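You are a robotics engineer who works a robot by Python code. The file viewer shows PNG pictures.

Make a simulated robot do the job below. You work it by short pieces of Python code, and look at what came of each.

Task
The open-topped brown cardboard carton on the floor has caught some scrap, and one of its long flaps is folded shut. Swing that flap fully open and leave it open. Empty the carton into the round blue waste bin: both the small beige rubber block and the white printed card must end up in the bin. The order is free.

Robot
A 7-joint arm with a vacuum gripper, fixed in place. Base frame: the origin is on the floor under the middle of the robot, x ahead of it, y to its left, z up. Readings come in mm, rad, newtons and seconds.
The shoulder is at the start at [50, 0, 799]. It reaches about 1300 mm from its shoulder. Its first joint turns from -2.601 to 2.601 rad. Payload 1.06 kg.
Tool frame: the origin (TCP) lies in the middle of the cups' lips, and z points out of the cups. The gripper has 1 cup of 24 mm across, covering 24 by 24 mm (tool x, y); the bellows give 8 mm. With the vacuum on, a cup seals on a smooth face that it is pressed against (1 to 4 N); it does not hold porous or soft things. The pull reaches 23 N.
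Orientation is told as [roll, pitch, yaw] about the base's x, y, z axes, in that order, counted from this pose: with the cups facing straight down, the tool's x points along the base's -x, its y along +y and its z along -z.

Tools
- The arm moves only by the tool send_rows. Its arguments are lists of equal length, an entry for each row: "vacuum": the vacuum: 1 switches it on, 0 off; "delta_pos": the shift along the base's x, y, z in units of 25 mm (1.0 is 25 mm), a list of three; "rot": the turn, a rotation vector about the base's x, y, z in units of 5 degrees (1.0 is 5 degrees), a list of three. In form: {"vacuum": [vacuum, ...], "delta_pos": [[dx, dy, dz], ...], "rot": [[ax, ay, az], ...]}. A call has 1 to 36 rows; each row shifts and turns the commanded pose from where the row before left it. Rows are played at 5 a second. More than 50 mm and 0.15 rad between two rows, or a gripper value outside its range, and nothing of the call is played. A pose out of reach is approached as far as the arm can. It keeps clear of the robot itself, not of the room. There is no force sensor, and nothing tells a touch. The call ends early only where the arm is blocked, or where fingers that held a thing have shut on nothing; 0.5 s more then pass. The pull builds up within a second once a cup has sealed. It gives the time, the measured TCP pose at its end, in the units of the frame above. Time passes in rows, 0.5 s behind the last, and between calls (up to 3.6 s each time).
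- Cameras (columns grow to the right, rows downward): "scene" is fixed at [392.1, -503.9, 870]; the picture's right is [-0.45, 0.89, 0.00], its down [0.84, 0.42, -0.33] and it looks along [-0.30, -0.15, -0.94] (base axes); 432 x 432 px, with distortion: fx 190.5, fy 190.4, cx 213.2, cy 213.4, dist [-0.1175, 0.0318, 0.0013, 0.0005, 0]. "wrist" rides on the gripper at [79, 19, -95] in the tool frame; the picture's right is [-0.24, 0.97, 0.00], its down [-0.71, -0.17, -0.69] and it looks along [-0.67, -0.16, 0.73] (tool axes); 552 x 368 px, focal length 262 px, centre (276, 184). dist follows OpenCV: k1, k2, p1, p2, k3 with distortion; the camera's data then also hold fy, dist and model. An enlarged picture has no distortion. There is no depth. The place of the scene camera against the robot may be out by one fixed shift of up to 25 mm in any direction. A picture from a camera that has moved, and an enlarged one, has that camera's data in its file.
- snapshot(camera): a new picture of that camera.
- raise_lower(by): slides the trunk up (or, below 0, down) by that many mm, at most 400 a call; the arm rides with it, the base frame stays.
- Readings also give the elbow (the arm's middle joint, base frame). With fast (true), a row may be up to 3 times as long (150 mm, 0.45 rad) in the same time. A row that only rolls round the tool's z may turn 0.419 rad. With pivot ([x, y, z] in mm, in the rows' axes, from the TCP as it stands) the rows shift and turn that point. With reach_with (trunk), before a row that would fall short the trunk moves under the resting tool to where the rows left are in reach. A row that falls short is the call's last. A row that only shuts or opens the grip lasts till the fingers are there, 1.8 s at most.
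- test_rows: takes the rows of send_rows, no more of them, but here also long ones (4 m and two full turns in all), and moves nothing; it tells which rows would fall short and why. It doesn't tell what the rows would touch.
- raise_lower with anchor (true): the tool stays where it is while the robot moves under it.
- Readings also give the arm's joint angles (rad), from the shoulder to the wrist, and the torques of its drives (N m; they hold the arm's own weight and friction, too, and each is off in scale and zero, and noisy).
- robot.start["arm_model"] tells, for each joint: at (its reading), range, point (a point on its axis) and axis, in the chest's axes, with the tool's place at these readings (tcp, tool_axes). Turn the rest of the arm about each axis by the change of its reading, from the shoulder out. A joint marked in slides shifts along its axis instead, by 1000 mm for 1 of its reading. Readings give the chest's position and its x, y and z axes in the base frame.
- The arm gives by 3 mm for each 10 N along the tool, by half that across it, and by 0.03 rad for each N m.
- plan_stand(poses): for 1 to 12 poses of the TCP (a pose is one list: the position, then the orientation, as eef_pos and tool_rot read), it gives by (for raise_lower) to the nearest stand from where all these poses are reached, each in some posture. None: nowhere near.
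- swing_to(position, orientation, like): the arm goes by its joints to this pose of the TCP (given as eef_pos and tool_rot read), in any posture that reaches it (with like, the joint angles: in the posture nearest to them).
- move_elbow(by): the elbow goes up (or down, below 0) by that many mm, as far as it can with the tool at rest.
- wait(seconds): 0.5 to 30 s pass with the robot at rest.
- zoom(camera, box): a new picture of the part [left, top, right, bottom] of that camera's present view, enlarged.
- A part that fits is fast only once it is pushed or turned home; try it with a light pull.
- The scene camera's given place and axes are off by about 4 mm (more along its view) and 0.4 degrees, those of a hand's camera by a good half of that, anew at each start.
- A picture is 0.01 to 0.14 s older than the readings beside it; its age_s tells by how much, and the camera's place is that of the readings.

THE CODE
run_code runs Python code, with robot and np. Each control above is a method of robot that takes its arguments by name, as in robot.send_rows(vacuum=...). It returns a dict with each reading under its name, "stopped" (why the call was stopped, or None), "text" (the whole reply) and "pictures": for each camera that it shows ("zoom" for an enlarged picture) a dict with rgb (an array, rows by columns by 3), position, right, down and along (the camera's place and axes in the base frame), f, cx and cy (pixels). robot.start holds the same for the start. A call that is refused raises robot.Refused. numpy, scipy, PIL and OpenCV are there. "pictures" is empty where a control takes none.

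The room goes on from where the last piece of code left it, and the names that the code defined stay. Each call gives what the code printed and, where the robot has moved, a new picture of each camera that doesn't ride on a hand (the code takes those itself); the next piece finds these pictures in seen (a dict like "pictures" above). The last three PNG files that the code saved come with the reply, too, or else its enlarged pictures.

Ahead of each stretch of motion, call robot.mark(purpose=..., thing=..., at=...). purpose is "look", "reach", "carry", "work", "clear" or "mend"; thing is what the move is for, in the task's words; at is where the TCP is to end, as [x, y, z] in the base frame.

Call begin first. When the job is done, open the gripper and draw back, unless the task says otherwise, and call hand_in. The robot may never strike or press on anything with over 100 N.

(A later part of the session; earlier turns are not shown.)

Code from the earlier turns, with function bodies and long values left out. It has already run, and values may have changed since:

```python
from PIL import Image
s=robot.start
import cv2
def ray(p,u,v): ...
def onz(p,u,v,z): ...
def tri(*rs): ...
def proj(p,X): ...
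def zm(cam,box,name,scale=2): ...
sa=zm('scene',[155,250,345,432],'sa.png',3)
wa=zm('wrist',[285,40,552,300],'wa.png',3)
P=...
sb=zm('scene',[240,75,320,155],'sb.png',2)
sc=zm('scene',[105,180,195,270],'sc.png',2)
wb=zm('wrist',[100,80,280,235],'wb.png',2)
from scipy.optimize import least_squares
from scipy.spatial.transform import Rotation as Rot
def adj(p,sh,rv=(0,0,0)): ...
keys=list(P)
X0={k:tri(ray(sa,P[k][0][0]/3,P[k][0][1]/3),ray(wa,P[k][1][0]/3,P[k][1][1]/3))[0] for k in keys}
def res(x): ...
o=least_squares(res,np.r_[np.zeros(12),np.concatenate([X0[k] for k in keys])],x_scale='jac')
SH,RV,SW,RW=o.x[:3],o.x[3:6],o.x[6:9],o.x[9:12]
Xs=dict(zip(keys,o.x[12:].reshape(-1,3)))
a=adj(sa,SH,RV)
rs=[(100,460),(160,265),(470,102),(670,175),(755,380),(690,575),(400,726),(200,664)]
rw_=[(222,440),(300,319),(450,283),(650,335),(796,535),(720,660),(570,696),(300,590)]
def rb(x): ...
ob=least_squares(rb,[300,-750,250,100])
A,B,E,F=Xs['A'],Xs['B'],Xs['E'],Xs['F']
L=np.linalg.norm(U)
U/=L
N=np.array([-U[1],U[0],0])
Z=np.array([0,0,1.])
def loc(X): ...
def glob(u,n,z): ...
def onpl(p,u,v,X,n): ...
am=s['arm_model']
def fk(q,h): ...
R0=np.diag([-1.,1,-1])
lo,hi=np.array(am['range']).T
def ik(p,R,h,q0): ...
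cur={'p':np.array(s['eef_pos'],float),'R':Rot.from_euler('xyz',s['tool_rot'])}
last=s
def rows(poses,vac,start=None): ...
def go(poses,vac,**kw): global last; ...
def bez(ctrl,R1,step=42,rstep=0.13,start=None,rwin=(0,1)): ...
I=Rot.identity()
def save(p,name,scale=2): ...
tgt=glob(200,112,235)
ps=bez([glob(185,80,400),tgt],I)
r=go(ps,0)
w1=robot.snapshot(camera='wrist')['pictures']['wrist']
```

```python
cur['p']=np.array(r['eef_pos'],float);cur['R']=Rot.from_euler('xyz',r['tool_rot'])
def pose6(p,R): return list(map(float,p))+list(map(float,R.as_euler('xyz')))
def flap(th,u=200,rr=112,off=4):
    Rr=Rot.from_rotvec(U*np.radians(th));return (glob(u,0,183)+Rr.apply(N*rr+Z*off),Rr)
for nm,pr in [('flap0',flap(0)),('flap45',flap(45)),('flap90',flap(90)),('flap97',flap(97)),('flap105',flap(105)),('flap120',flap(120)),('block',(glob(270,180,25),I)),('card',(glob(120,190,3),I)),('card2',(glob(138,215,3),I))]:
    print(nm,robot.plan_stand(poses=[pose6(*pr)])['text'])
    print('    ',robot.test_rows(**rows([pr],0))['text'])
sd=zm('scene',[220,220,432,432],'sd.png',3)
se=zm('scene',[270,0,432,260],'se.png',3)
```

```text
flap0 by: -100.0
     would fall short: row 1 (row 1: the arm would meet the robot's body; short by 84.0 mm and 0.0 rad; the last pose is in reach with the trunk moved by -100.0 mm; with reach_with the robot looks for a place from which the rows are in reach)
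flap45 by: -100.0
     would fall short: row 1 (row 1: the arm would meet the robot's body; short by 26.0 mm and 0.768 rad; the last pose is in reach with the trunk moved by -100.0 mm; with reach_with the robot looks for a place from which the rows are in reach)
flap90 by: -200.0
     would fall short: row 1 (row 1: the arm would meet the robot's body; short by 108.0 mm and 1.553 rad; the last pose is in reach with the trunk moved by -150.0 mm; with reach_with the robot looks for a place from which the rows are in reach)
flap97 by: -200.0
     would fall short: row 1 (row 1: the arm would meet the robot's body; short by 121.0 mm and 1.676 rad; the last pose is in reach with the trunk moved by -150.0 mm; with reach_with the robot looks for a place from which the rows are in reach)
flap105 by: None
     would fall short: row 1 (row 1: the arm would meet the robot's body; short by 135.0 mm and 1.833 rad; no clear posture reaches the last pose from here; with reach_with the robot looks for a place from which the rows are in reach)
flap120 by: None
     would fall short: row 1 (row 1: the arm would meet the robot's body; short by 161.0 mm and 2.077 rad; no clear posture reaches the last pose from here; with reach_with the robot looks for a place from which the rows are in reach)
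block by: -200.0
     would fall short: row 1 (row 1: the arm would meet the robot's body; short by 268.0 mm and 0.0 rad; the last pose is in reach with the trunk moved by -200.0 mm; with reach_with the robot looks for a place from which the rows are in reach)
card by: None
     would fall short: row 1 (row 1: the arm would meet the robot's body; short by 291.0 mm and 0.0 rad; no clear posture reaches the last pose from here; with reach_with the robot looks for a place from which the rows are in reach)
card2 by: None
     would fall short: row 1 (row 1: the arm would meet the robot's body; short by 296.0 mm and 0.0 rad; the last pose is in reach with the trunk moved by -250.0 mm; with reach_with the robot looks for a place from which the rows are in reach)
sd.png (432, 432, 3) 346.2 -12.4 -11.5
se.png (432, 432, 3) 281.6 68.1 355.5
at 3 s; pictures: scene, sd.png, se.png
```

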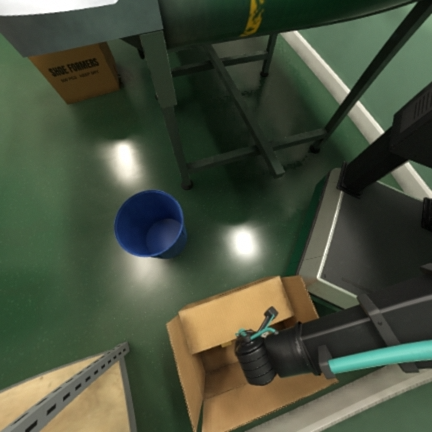

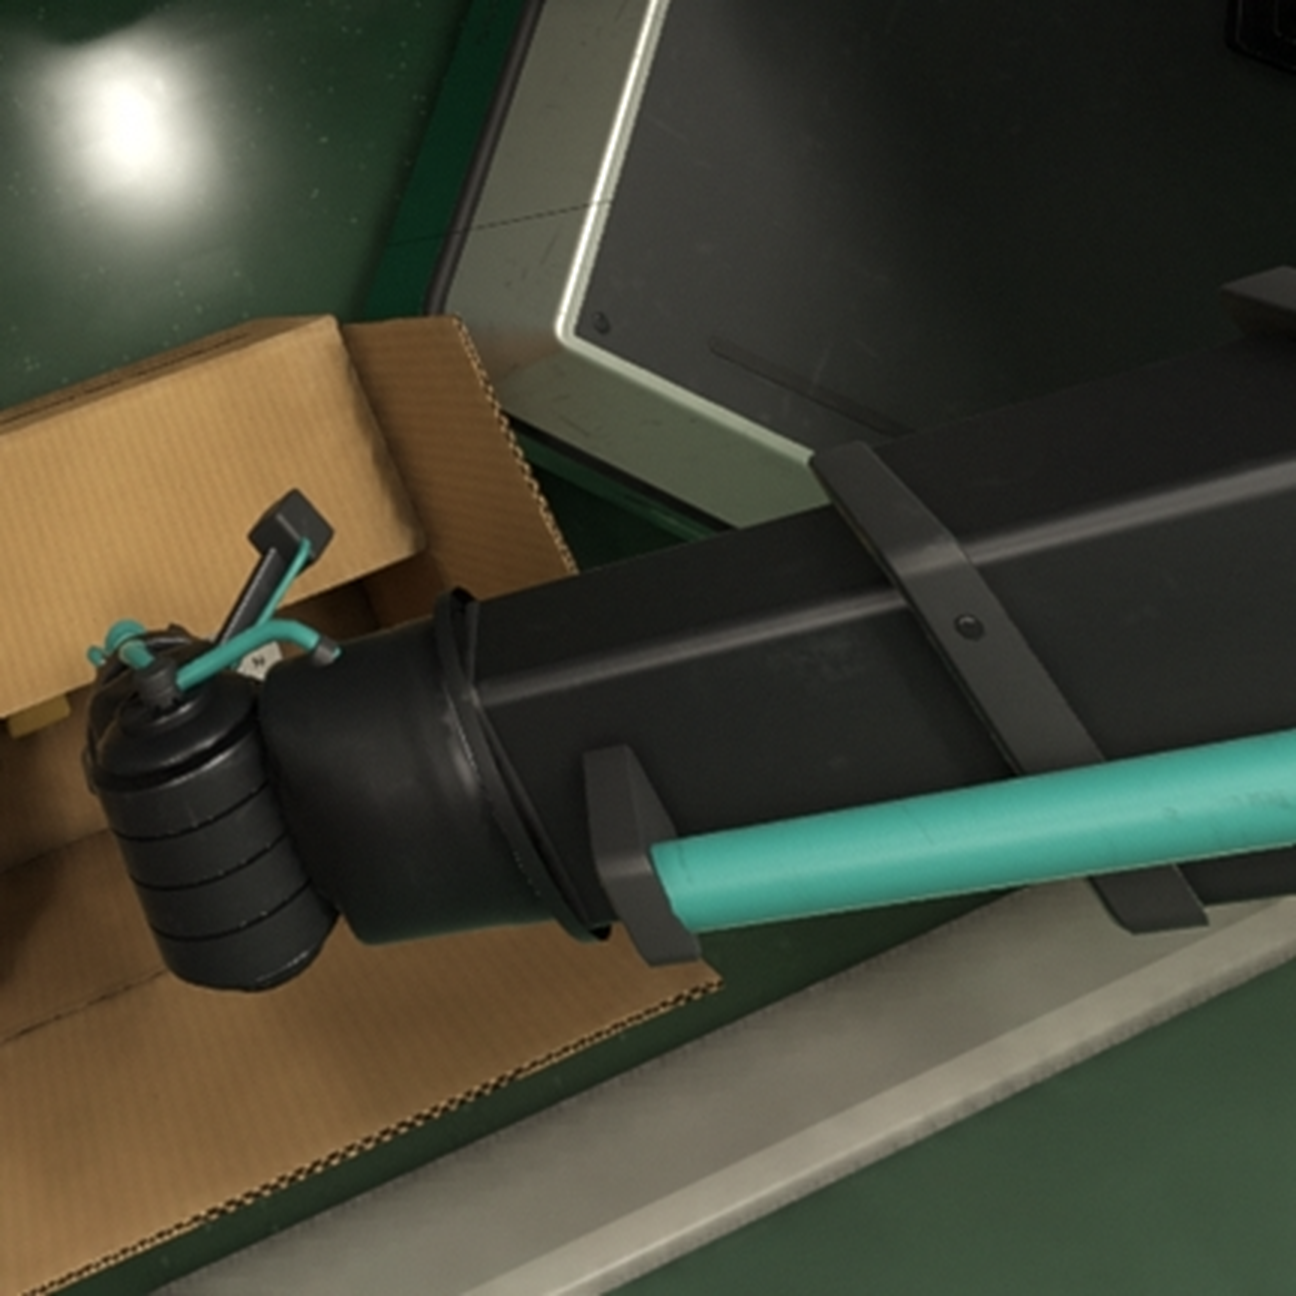

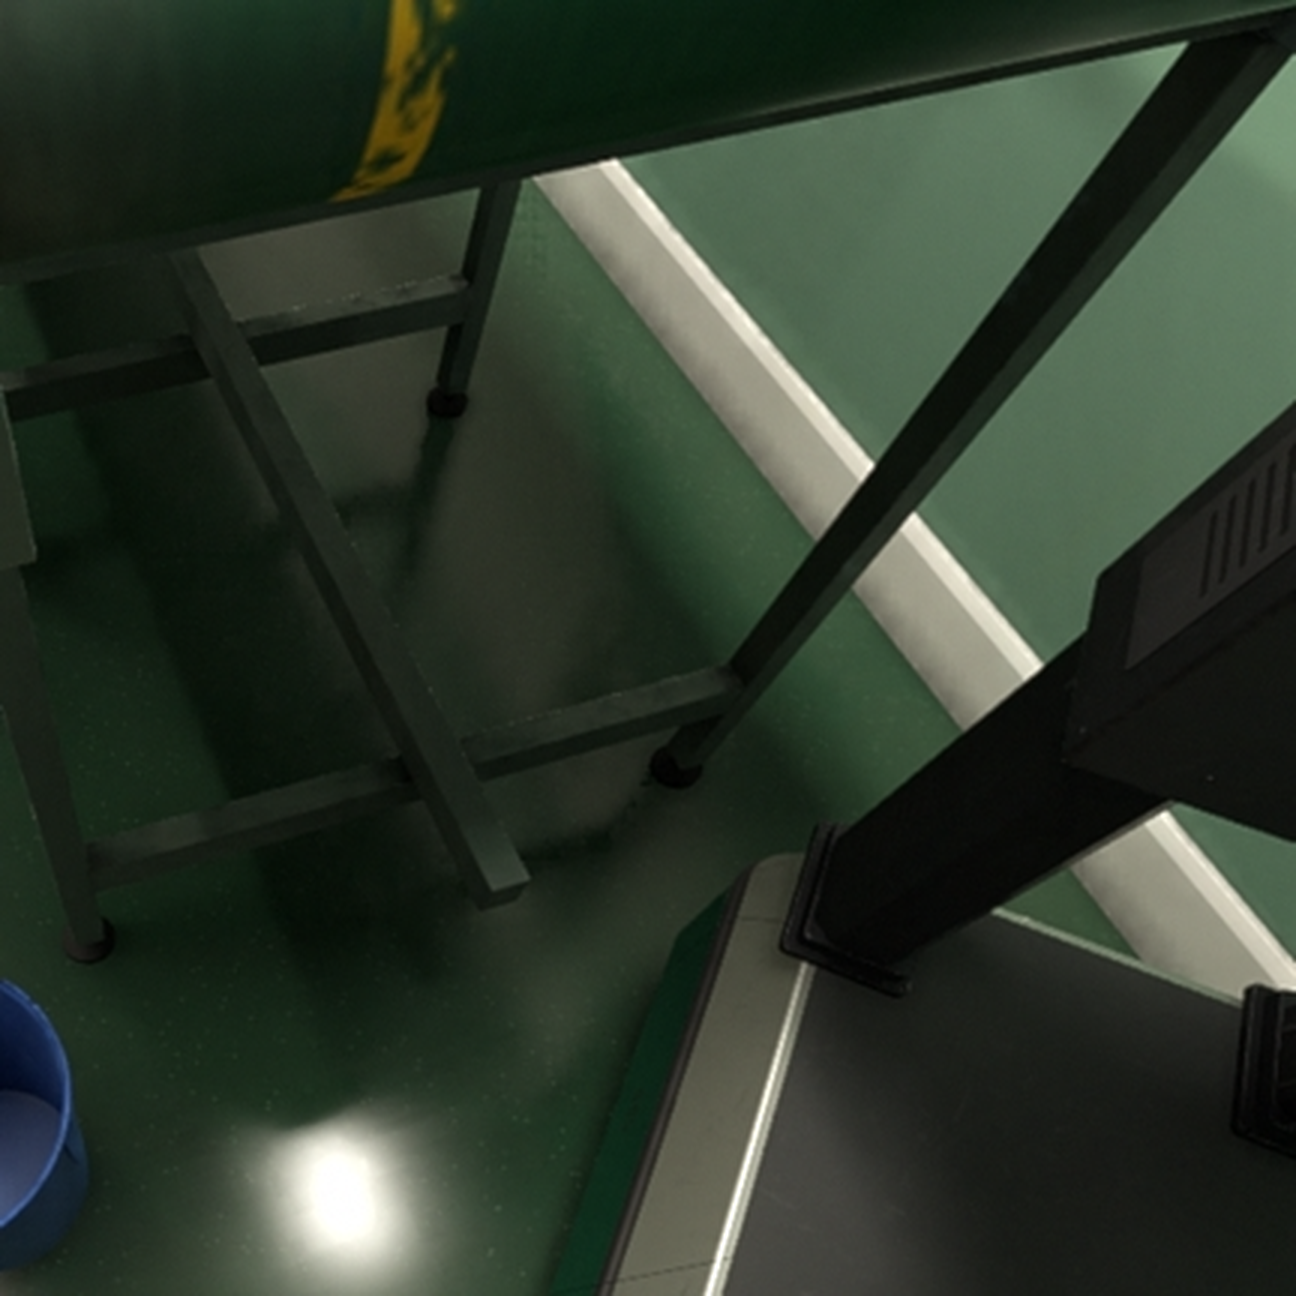

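```python
t=robot.test_rows(**rows([(cur['p']+[0,0,10],I)],0));print({k:v for k,v in t.items()})
def ok(pr):
    return 'fall short' not in robot.test_rows(**rows([pr],0))['text'] 
import time
t0=time.time()
for yaw in (0,15,25,32,40,50,60,70,80):
    out=[]
    for Rh in (520,660):
        a_,b_=20,53
        for i in range(7):
            m=(a_+b_)/2
            p=np.array([50+Rh*np.cos(np.radians(yaw)),-Rh*np.sin(np.radians(yaw)),799.2-Rh*np.tan(np.radians(m))-193])
            if 'would fall short' not in robot.test_rows(**rows([(p,I)],0))['text']: a_=m
            else: b_=m
        out.append(round(a_,1))
    print(yaw,out,time.time()-t0)
```

```text
{'stopped': None, 'text': 'every row is in reach', 'every row is in reach': '', 'pictures': {}}
0 [29.3, 29.3] 4.545012712478638
15 [31.3, 31.3] 7.263527870178223
25 [31.6, 31.6] 9.436869859695435
32 [31.3, 31.3] 11.419321775436401
40 [30.6, 30.6] 13.55022668838501
50 [29.5, 29.5] 15.701528549194336
60 [28.0, 28.0] 17.908732175827026
70 [25.4, 25.4] 21.015400648117065
80 [22.1, 22.1] 25.829241514205933
at 3 s; pictures: scene
```

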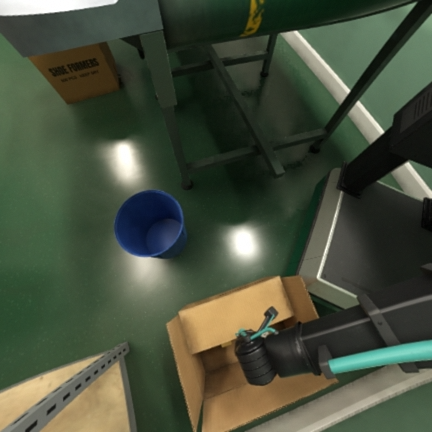

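```python
q=r['joint angles'];tp,_,Ts=fk(q,799.2);W=Ts[5]+(np.array(r['eef_pos'])-tp);S=Ts[1]
ax=(S-W)/np.linalg.norm(S-W);side=np.cross(Z,ax);side/=np.linalg.norm(side);up=np.cross(ax,side)
print(W,S,np.linalg.norm(S-W),side,up)
d_=adj(sd,SH,RV)
def sec(u,v):
    o,d=ray(d_,u/3,v/3);M=np.array([ax,side,up]);return M@(o-W),M@d
for nm,bn,tn,tf in [('inner',(600,568),(620,660),(850,905)),('collar',(812,462),(915,560),(1150,933)),('mid',(1000,410),(1100,515),(1250,897)),('ring',(455,590),(465,690),(600,940))]:
    o,d1=sec(*tn);_,d2=sec(*tf);_,d3=sec(*bn)
    # top height t : y1=-y2
    k1,k2=d1[1]/d1[2],d2[1]/d2[2];t=o[2]-2*o[1]/(k1+k2);w=o[1]+k1*(t-o[2])
    Xb=o+d3*(w-o[1])/d3[1]
    print(nm,'top',t,'halfw',w,'bottom',Xb, 'silh dist',[abs(np.cross(o[1:],d[1:]))/np.linalg.norm(d[1:]) for d in (d2,d3)])
for uv in [(430,620),(300,655),(540,925),(370,942)]:
    o,d=sec(*uv);tt=-(o[1:]@d[1:])/(d[1:]@d[1:]);X=o+tt*d;print(uv,X[0],np.linalg.norm(X[1:]))
w1a=adj(w1,SW,RW)
print('B',tri(ray(w1a,270/3,563/3),ray(a,181/3,412/3)),'D',tri(ray(w1a,663/3,699/3),ray(a,254/3,708/3)))
print('card',tri(ray(w1a,1136/3,175/3),ray(a,657/3,633/3)))
for uv in [(270,563),(364,0),(663,699),(1200,0),(950,330)]: print(uv,loc(onz(w1a,uv[0]/3,uv[1]/3,186)).round(1))
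for uv in [(0,1035),(300,1068),(560,1098)]: print('far short tip',loc(onz(w1a,uv[0]/3,uv[1]/3,319)).round(1))
for uv in [(458,317),(575,570)]: print('near short tip',loc(onz(d_,uv[0]/3,uv[1]/3,319)).round(1))
print(loc(onz(a,1272/3,850/3,319)))
```

```text
[ 485.68808828 -362.62723553  463.09971546] [5.00720006e+01 6.39369360e-02 7.99300003e+02] 659.0424080862427 [-0.63984884 -0.76850078  0.        ] [ 0.39203878 -0.32640899  0.86009463]
inner top 40.027758521006604 halfw 29.115898780290024 bottom [145.89276395  29.11589878 -17.37722994] silh dist [np.float64(45.60464170180739), np.float64(33.30544066833388)]
collar top 46.75578284390298 halfw 37.29322037709218 bottom [212.70987542  37.29322038 -26.48707055] silh dist [np.float64(56.62538709203769), np.float64(43.78078462813644)]
mid top 43.41304799632064 halfw 35.59241237253909 bottom [260.5723996   35.59241237 -29.42779105] silh dist [np.float64(53.24321884767013), np.float64(43.13003039334852)]
ring top 37.879347196061985 halfw 29.977159144761856 bottom [ 99.59548415  29.97715914 -28.90185181] silh dist [np.float64(45.21640487601787), np.float64(37.86825069475406)]
(430, 620) 92.22364994323935 32.108354894097054
(300, 655) 46.44293045511728 32.33956933481999
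(540, 925) 89.64581974636877 40.64270975004699
(370, 942) 40.161126469896146 38.62832933340907
B (array([ 536.25371573, -559.92837724,  186.82895719]), [1.5880851045935174, 1.588085104593492]) D (array([ 633.17514142, -462.64372344,  187.52922049]), [1.9752048377239533, 1.9752048377240505])
card (array([ 548.77026518, -240.66657825,    6.06828333]), [0.9730030562761258, 0.973003056276096])
(270, 563) [370.9  -3.8 186. ]
(364, 0) [194.6  -3.9 186. ]
(663, 699) [372.1 133.7 186. ]
(1200, 0) [111.3 132.7 186. ]
(950, 330) [190.8 133.8 186. ]
far short tip [370.6   8.8 319. ]
far short tip [364.1  64.6 319. ]
far short tip [358.6 123.  319. ]
near short tip [-17.2   8.3 319. ]
near short tip [-17.  129.4 319. ]
[-19.30357735 268.5321415  319.        ]
at 3 s; pictures: none, as the robot has not moved
```

```python
tgt=glob(200,108,183)
robot.mark(purpose='reach',thing='the shut long flap of the carton',at=tgt.tolist())
r=robot.raise_lower(by=-250,anchor=True);print(r['text'])
def sync(r):
    cur['p']=np.array(r['eef_pos'],float);cur['R']=Rot.from_euler('xyz',r['tool_rot'])
sync(r)
h=r['chest position'][2]
for yaw in (25,32,70):
    a_,b_=20,53;Rh=600
    for i in range(7):
        m=(a_+b_)/2
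        p=np.array([50+Rh*np.cos(np.radians(yaw)),-Rh*np.sin(np.radians(yaw)),h-Rh*np.tan(np.radians(m))-193])
        if 'would fall short' not in robot.test_rows(**rows([(p,I)],0))['text']: a_=m
        else: b_=m
    print(yaw,a_)
ps=bez([glob(200,108,225),tgt],I,step=25)
HG=glob(200,-1.5,184)
def arc(th,thr=None):
    Rr=Rot.from_rotvec(U*np.radians(th));return (HG+Rr.apply(tgt-HG),Rot.from_rotvec(U*np.radians(th if thr is None else thr)))
t=robot.test_rows(**rows(ps+[arc(x) for x in list(range(6,91,6))+[93,95,96,97,98,99,100,102]],0))['text'];print(len(ps),t)
if 'every row' in robot.test_rows(**rows(ps,0))['text']:
    r=go(ps,[0]*(len(ps)-2)+[1,1])
    w2=robot.snapshot(camera='wrist')['pictures']['wrist'];save(w2,'w2.png',2)
```

```text
t: 7.7
eef_pos: [484.4, -363.6, 272.1]
tool_rot: [0.002, 0.001, -0.001]
joint angles: [0.695, 1.419, 0.045, 0.047, 0.0, -1.419, -0.695]
joint torques: [0.27, 15.79, -5.53, -3.19, -0.13, 0.07, 0.15]
elbow: [410.2, -294.9, 477.9]
trunk travel left (down, up): [-44.0, 666.0]
chest position: [0.6, 0.7, 550.7]
chest axes: [[1.0, 0.0, 0.0], [0.0, 1.0, 0.0], [0.0, 0.0, 1.0]]
25 35.46875
32 32.890625
70 31.0859375
5 would fall short: row 28 (row 28: joint 6 at its end (1 is at the shoulder); short by 6.0 mm and 0.052 rad; no clear posture reaches the last pose from here; it does with the tool turned by [-0.105, 0.157, -0.175] rad about the base axes; with reach_with the robot looks for a place from which the rows are in reach)
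t: 9.0
eef_pos: [493.4, -358.2, 183.1]
tool_rot: [0.002, 0.001, -0.001]
joint angles: [0.681, 1.274, 0.058, 0.059, 0.0, -1.274, -0.681]
joint torques: [0.28, -0.94, -1.87, 1.8, -0.2, 0.09, 0.14]
elbow: [419.6, -300.9, 405.8]
joints allow a turn about the tool's z of: [3.665, -2.269]
trunk travel left (down, up): [-44.0, 666.0]
chest position: [0.5, 0.8, 550.8]
chest axes: [[1.0, 0.0, 0.0003], [0.0, 1.0, -0.0002], [-0.0003, 0.0002, 1.0]]
stopped None loc [197.8 110.4 183.1] err [0.1 3.2 0.1] [ 0.1  0.1 -0.1]
at 9 s; pictures: scene, w2.png
```

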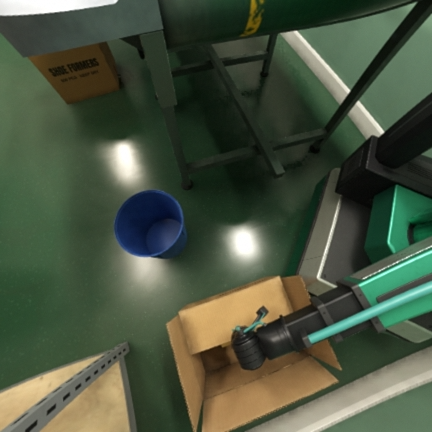

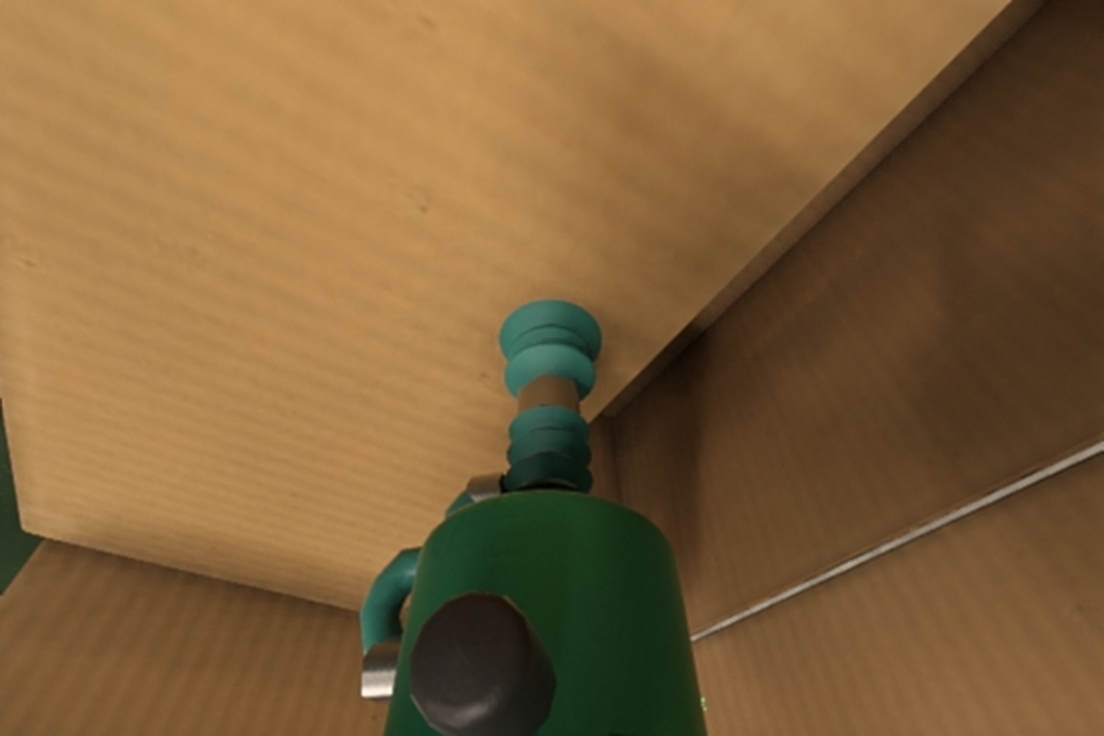

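```python
cur['p']=np.array(r['eef_pos'],float);cur['R']=I
tgt=cur['p'].copy()
robot.mark(purpose='work',thing='the shut long flap of the carton',at=arc(96)[0].tolist())
r=go([arc(x) for x in (2,6,11,17,23,29)],1)
w3=robot.snapshot(camera='wrist')['pictures']['wrist'];save(w3,'w3.png',2)
s3=zm('scene',[155,250,345,432],'s3.png',2)
```

```text
t: 10.7
eef_pos: [484.7, -369.4, 236.9]
tool_rot: [0.371, -0.351, -0.061]
joint angles: [0.867, 1.323, 0.052, 0.054, 0.511, -1.393, -0.984]
joint torques: [-6.36, 4.15, -5.66, -2.41, 0.2, -0.18, 0.17]
elbow: [356.8, -362.4, 432.4]
joints allow a turn about the tool's z of: [3.84, -1.92]
trunk travel left (down, up): [-44.0, 666.0]
chest position: [0.6, 0.7, 550.7]
chest axes: [[1.0, 0.0, 0.0001], [0.0, 1.0, 0.0], [-0.0001, 0.0, 1.0]]
stopped None loc [199.6  96.3 236.9] err [ 0.9 -1.6 -0.6] [-0.2 -0.1  0.3]
s3.png (432, 432, 3) 389.2 133.2 -70.9
at 11 s; pictures: scene, w3.png, s3.png
```

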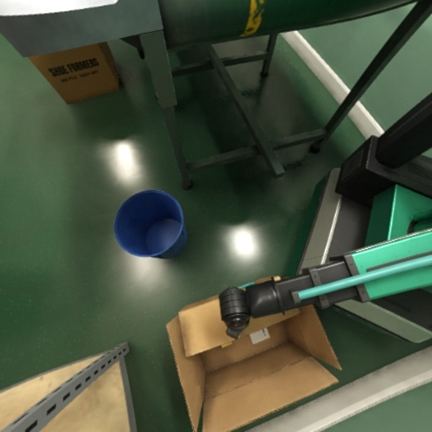

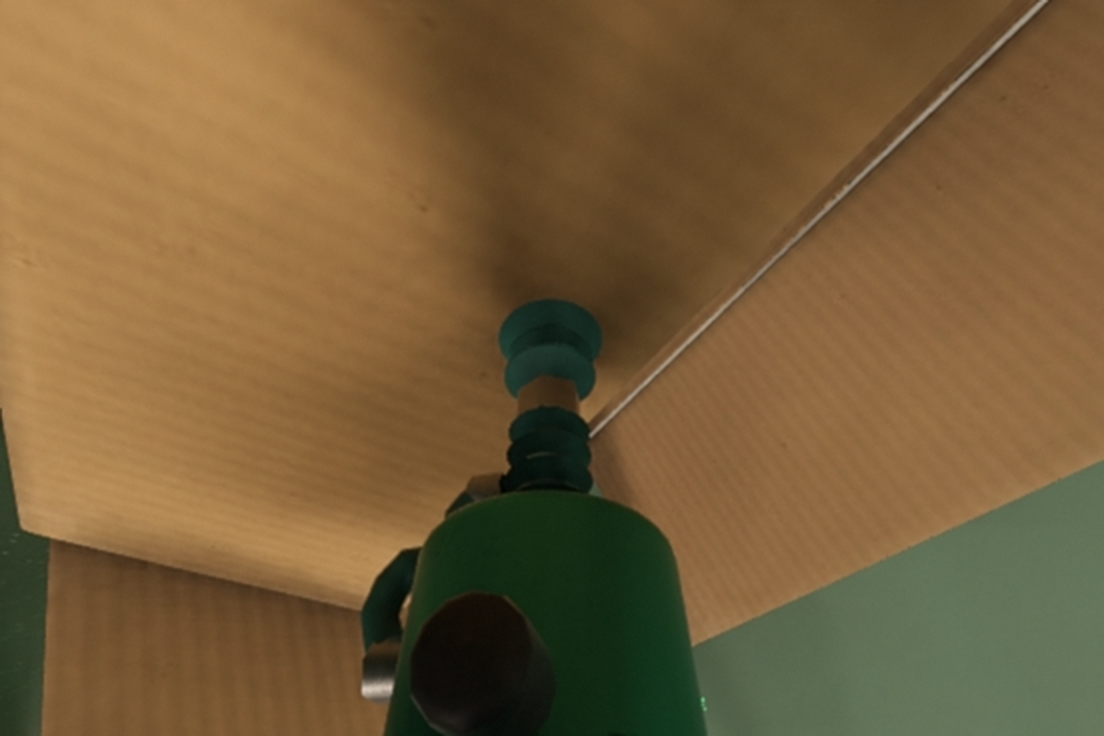

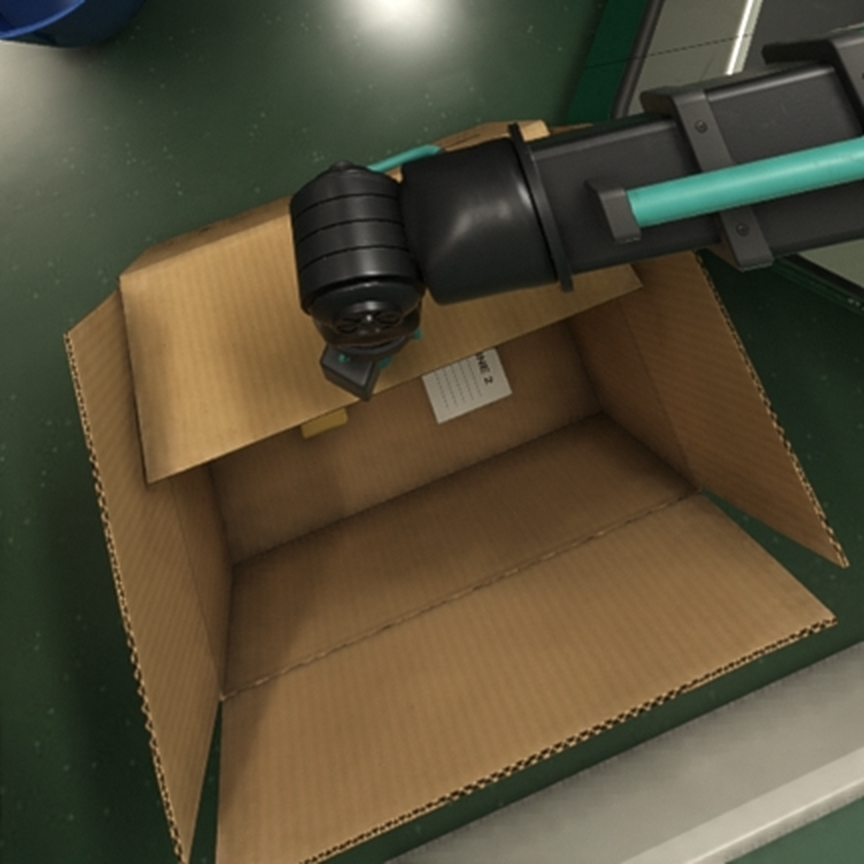

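```python
ps=[arc(x) for x in (33,39,45,51,57,63,69,75,81,86,90,93,95)]
t=robot.test_rows(**rows(ps,1))['text'];print(t)
if 'every row' in t:
    r=go(ps,1)
    w4=robot.snapshot(camera='wrist')['pictures']['wrist'];save(w4,'w4.png',2)
    s4=zm('scene',[155,250,345,432],'s4.png',3)
```

```text
every row is in reach
t: 13.7
eef_pos: [407.7, -445.2, 294.4]
tool_rot: [1.692, -0.781, -0.873]
joint angles: [1.206, 1.157, 0.099, 0.101, 1.478, -1.99, -1.201]
joint torques: [-13.07, 16.24, -24.44, -18.92, 0.59, -0.33, 0.14]
elbow: [243.0, -496.1, 316.0]
joints allow a turn about the tool's z of: [0.349, -1.745]
trunk travel left (down, up): [-44.0, 666.0]
chest position: [0.6, 0.6, 550.7]
chest axes: [[1.0, -0.0001, 0.0], [0.0001, 1.0, 0.0001], [0.0, -0.0001, 1.0]]
stopped None loc [198.6 -11.7 294.4] err [-0.4 -1.6 -1.1] [-0.1  0.  -0.2]
s4.png (432, 432, 3) 389.2 133.2 -70.9
at 14 s; pictures: scene, w4.png, s4.png
```

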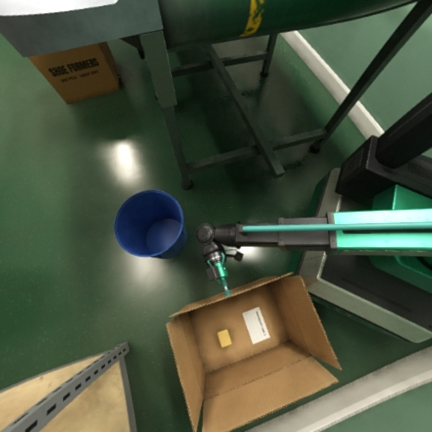

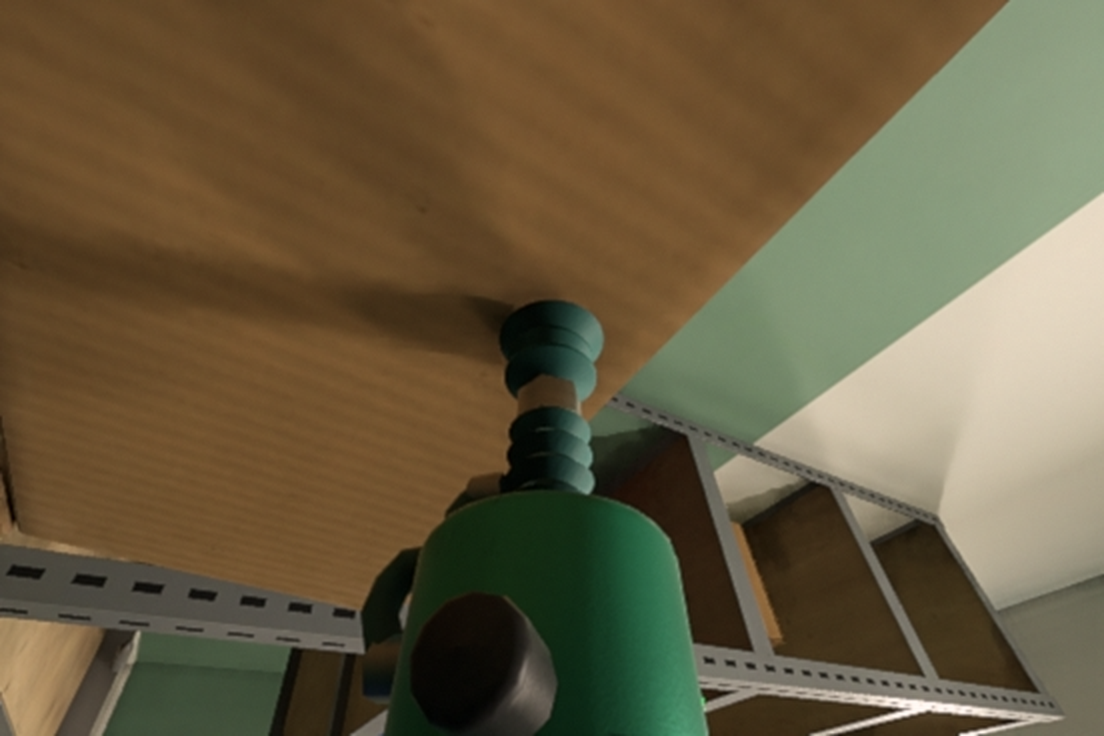

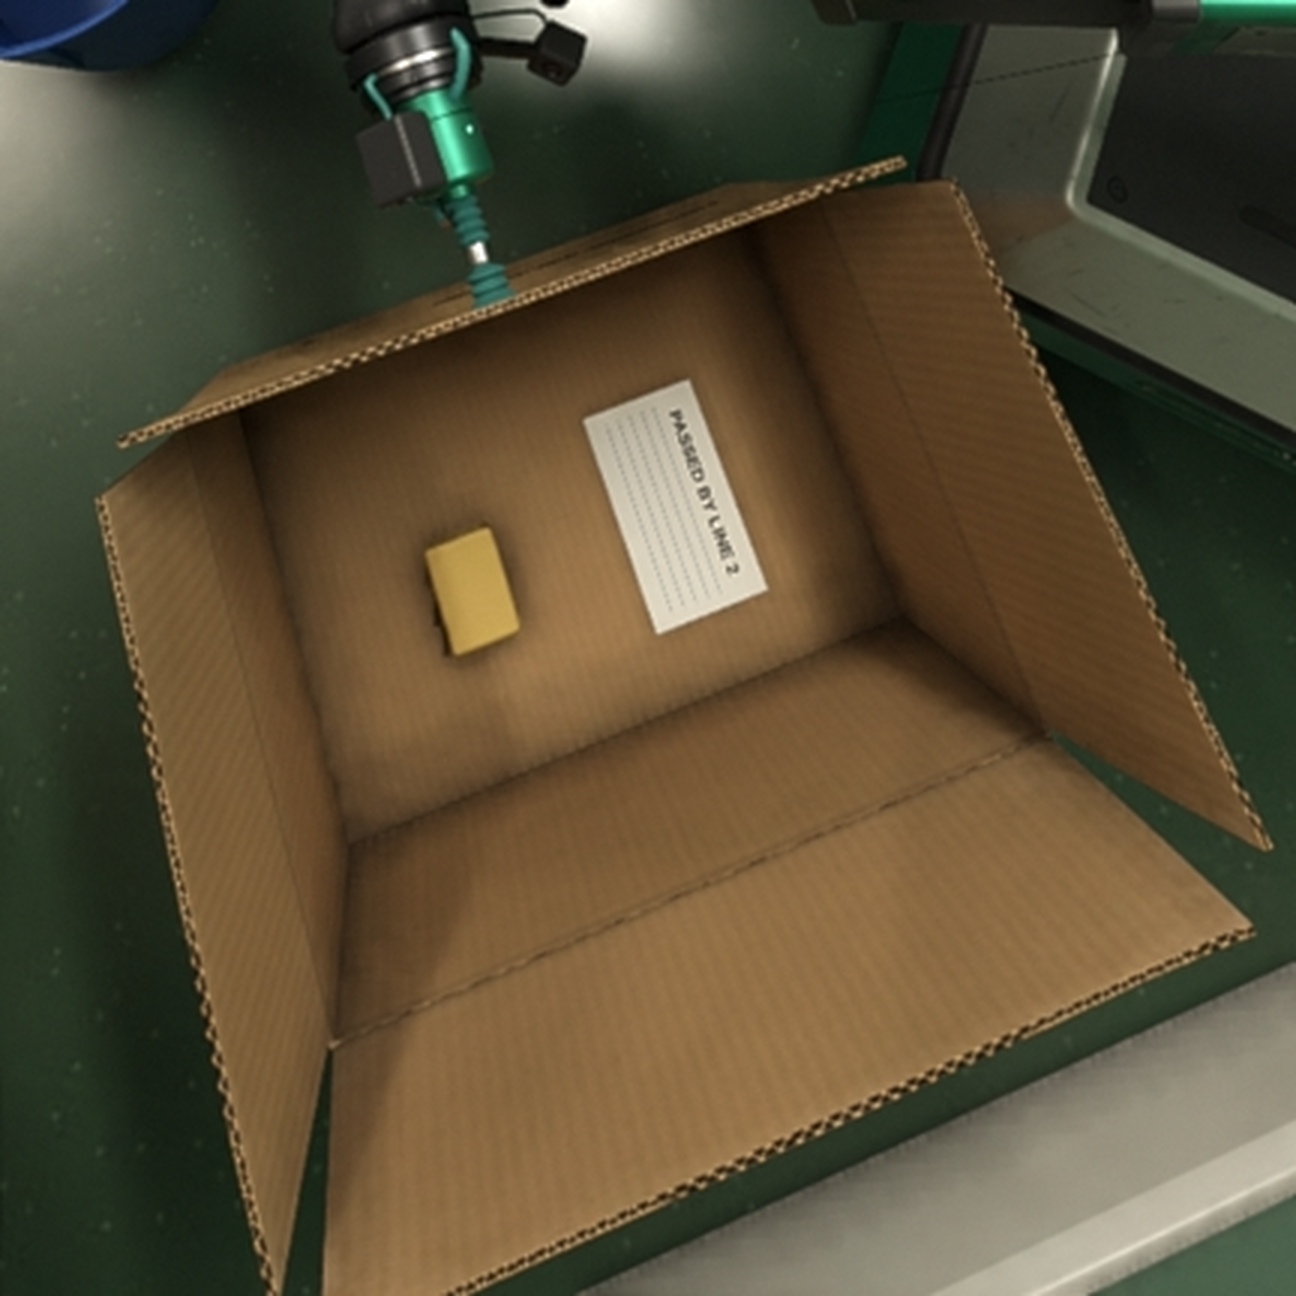

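```python
ps=[arc(98,95.5),arc(101,95.5),arc(103,95.5)]
t=robot.test_rows(**rows(ps,1))['text'];print(t)
def track(p0,p1,pts,sc=3,w=9):
    g0=cv2.cvtColor(p0['rgb'],cv2.COLOR_RGB2GRAY);g1=cv2.cvtColor(p1['rgb'],cv2.COLOR_RGB2GRAY)
    a0=np.array(list(pts.values()),np.float32)/sc-0.5
    a1,st,_=cv2.calcOpticalFlowPyrLK(g0,g1,a0,None,winSize=(2*w+1,2*w+1),maxLevel=2)
    return {k:np.round(d,2).tolist() for k,d in zip(pts,(a1-a0).astype(float))}
TP={'card1':(657,633),'card3':(690,380),'blk':(487,528),'G':(1253,932),'nshort':(1272,850),'fshort':(100,497),'E':(1048,737),'F':(333,1045),'tipA':(903,160),'tipB':(120,441)}
print(track(sa,s4,{k:TP[k] for k in ('card1','G','nshort','fshort','E','F')}))
if 'every row' in t:
    robot.mark(purpose='work',thing='the shut long flap of the carton',at=ps[-1][0].tolist())
    r=go(ps,1)
    w5=robot.snapshot(camera='wrist')['pictures']['wrist'];save(w5,'w5.png',2)
    s5=zm('scene',[155,250,345,432],'s5.png',3)
    print(track(s4,s5,TP))
```

```text
every row is in reach
{'card1': [-0.28, 0.51], 'G': [0.26, -0.3], 'nshort': [0.29, -0.12], 'fshort': [8.7, 43.23], 'E': [-4.77, -4.35], 'F': [0.47, 0.39]}
t: 14.5
eef_pos: [398.1, -455.4, 290.4]
tool_rot: [1.707, -0.778, -0.885]
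joint angles: [1.227, 1.155, 0.103, 0.105, 1.48, -2.012, -1.201]
joint torques: [-11.23, 16.45, -24.56, -19.17, 0.25, -0.36, 0.11]
elbow: [232.7, -504.3, 312.3]
joints allow a turn about the tool's z of: [0.349, -1.745]
trunk travel left (down, up): [-44.0, 666.0]
chest position: [0.6, 0.7, 550.7]
chest axes: [[1.0, 0.0002, 0.0001], [-0.0002, 1.0, 0.0], [-0.0001, 0.0, 1.0]]
stopped None loc [199.  -25.7 290.4] err [ 0.9 -0.8 -2.8] [ 0.1  0.  -0.3]
s5.png (432, 432, 3) 389.2 133.2 -70.9
{'card1': [-0.74, -1.64], 'card3': [-0.53, -1.88], 'blk': [-0.59, -1.97], 'G': [-1.61, -3.31], 'nshort': [-1.62, -3.34], 'fshort': [-0.6, -2.93], 'E': [-0.82, -2.08], 'F': [-0.92, -2.82], 'tipA': [-5.72, -11.11], 'tipB': [-2.78, -13.76]}
at 15 s; pictures: scene, w5.png, s5.png
```

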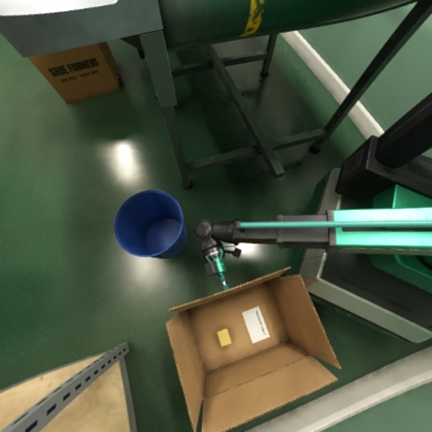

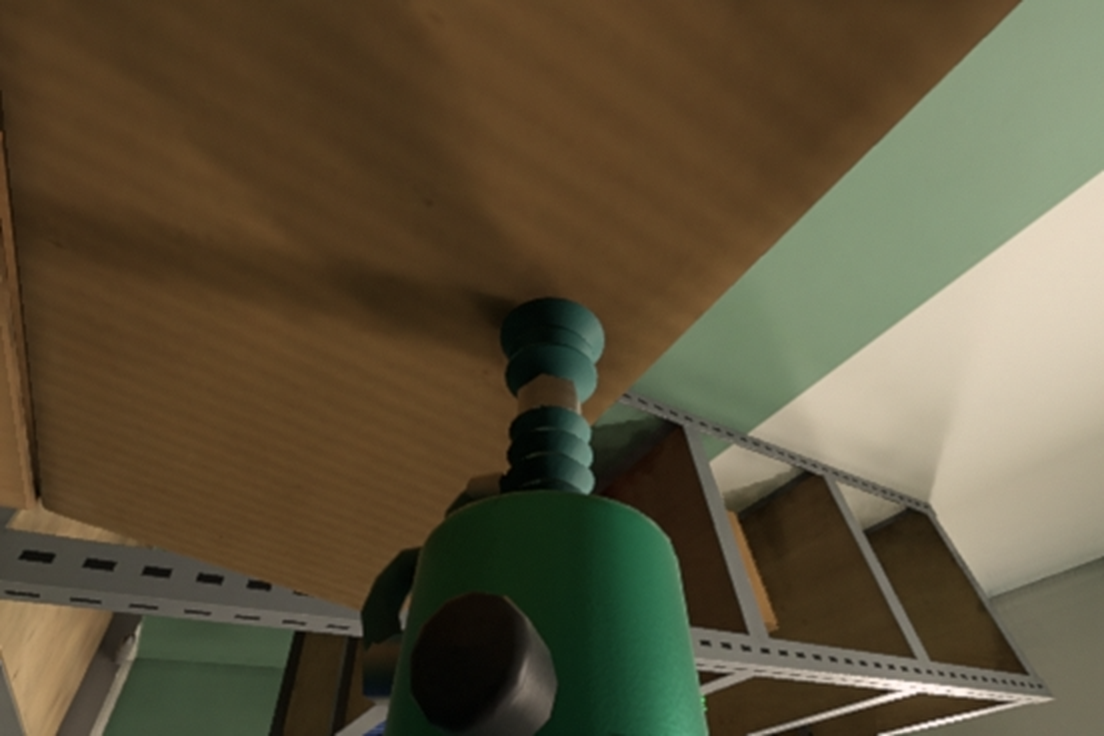

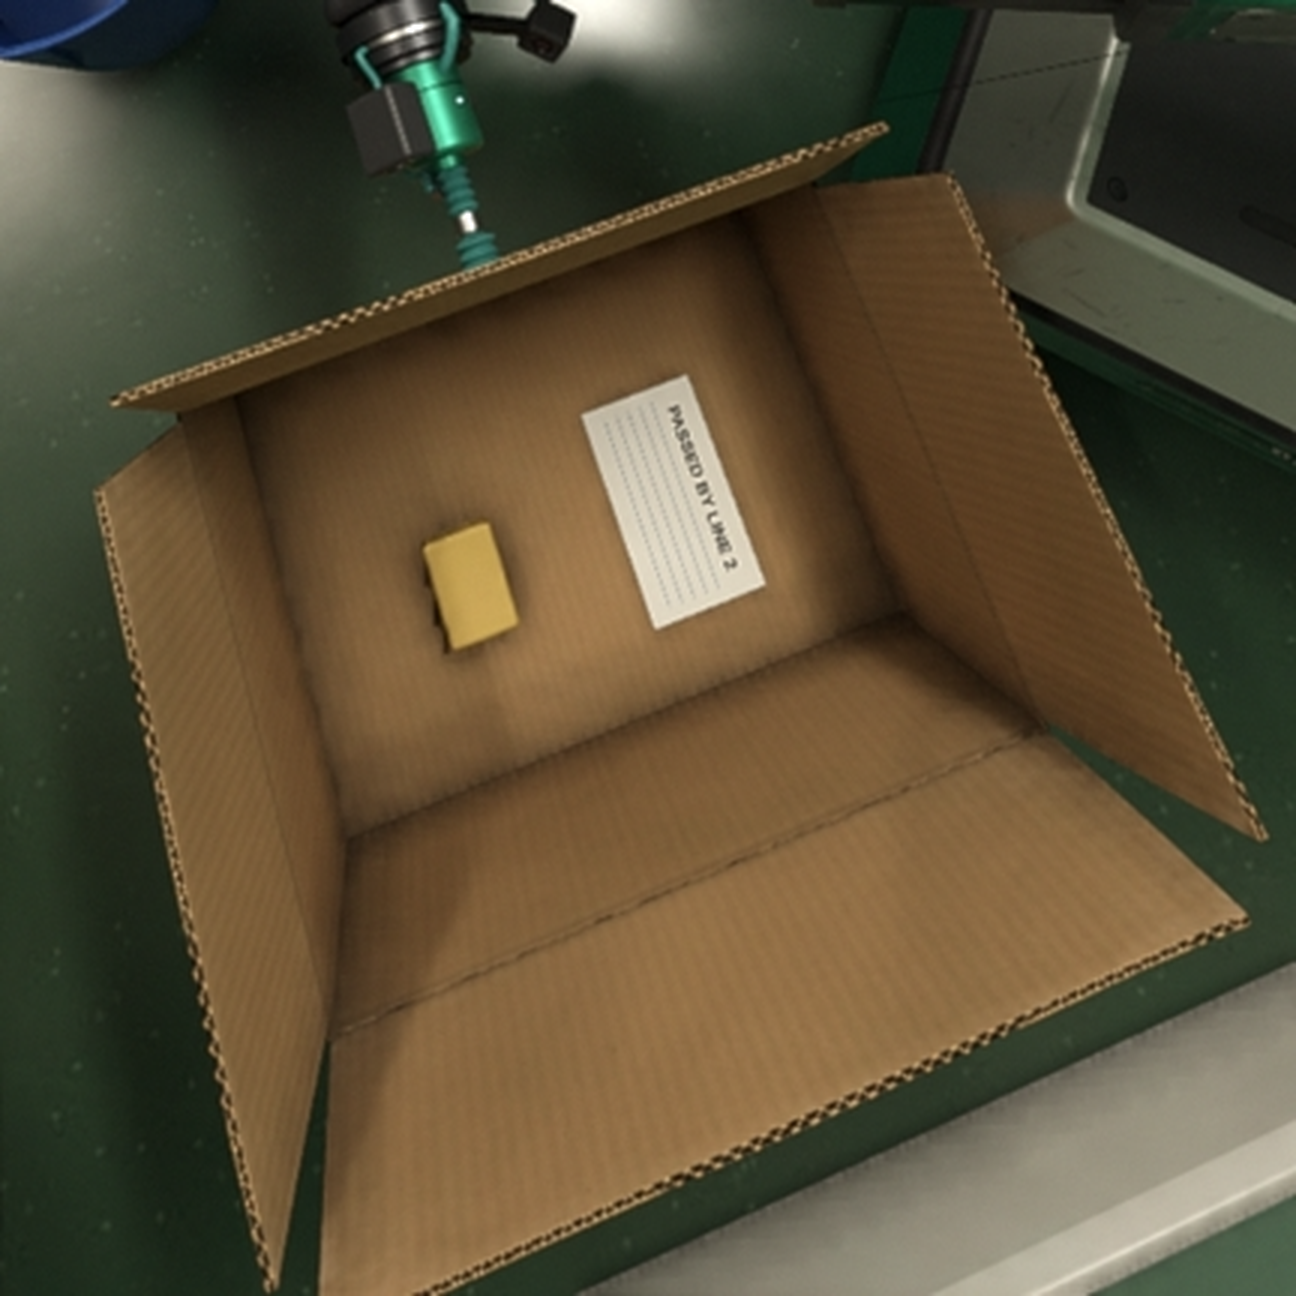

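```python
cur['p']=np.array(r['eef_pos'],float)+[0,0,1.5]
def RU(d): return Rot.from_rotvec(U*np.radians(d))
p0=loc(cur['p']);print(p0)
way=[(p0[1],p0[2],95.5),(p0[1],p0[2],95.5),(-32,293,93),(-41,298,87),(-48,307,79.5),(-52,318,71.5),(-53,329,63.5),(-50,339,55.5),(-43,346,47.5),(-33,349,39.5),(-22,347,31.5),(-12,341,23.5),(-4,331,15.5),(0,319,7.5),(-1,307,1.5),(-7,300,0)]
ps1=[(glob(p0[0]+(190-p0[0])*max(0,i-2)/(len(way)-3),n,z),RU(th)) for i,(n,z,th) in enumerate(way)]
t=robot.test_rows(**rows(ps1,0))['text'];print(t)
if 'every row' in t:
    robot.mark(purpose='reach',thing='the inner face of the long flap',at=ps1[-1][0].tolist())
    r=go(ps1,0)
    s6=zm('scene',[155,250,345,432],'s6.png',2)
    print(track(s5,s6,TP|{'tipA':(885,126),'tipB':(112,402)}))
    ps2=[(glob(190,-16,299),I),(glob(190,-24,298),I),(glob(190,-30,297),I)]
    robot.mark(purpose='work',thing='the long flap of the carton',at=ps2[-1][0].tolist())
    r=go(ps2,0)
    s7=zm('scene',[155,250,345,432],'s7.png',2)
    print(track(s6,s7,TP|{'tipA':(885,126),'tipB':(112,402)}))
    w7=robot.snapshot(camera='wrist')['pictures']['wrist'];save(w7,'w7.png',2)
```

```text
[199.01662074 -25.74611263 291.9       ]
every row is in reach
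t: 18.6
eef_pos: [405.2, -438.8, 299.7]
tool_rot: [-0.002, -0.003, 0.001]
joint angles: [0.89, 1.468, 0.042, 0.044, 0.0, -1.466, -0.892]
joint torques: [0.1, 16.32, -3.95, -2.42, -0.2, -0.01, 0.17]
elbow: [340.1, -359.1, 502.8]
joints allow a turn about the tool's z of: [3.84, -2.094]
trunk travel left (down, up): [-44.0, 666.0]
chest position: [0.6, 0.7, 550.7]
chest axes: [[1.0, 0.0, 0.0], [0.0, 1.0, 0.0], [0.0, 0.0, 1.0]]
stopped None loc [192.3  -9.  299.7] err [ 0.2 -3.  -0.3] [-0.1 -0.2  0.1]
s6.png (432, 432, 3) 389.2 133.2 -70.9
{'card1': [0.3, -1.11], 'card3': [8.98, 25.5], 'blk': [39.13, 157.09], 'G': [-0.2, -0.09], 'nshort': [-0.18, -0.14], 'fshort': [-0.0, 0.01], 'E': [36.26, 25.73], 'F': [-0.19, 0.24], 'tipA': [-0.0, -0.34], 'tipB': [-0.07, -0.1]}
t: 19.6
eef_pos: [389.3, -451.7, 297.8]
tool_rot: [-0.001, -0.004, 0.001]
joint angles: [0.93, 1.464, 0.044, 0.045, 0.002, -1.464, -0.93]
joint torques: [0.16, 16.19, -4.02, -2.43, -0.25, 0.02, 0.11]
elbow: [328.6, -375.2, 501.7]
joints allow a turn about the tool's z of: [3.84, -2.094]
trunk travel left (down, up): [-44.0, 666.0]
chest position: [0.6, 0.7, 550.7]
chest axes: [[1.0, 0.0, 0.0], [0.0, 1.0, 0.0], [0.0, 0.0, 1.0]]
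stopped None loc [190.2 -29.3 297.8] err [0.6 0.3 0.8] [-0.1 -0.2  0.1]
s7.png (432, 432, 3) 389.2 133.2 -70.9
{'card1': [-0.04, 0.07], 'card3': [-10.43, -25.85], 'blk': [0.2, -0.34], 'G': [0.07, 0.01], 'nshort': [0.05, 0.04], 'fshort': [-0.0, -0.22], 'E': [0.02, -0.24], 'F': [0.03, -0.17], 'tipA': [-11.21, -19.65], 'tipB': [20.17, -14.04]}
at 20 s; pictures: scene, s6.png, s7.png, w7.png
```

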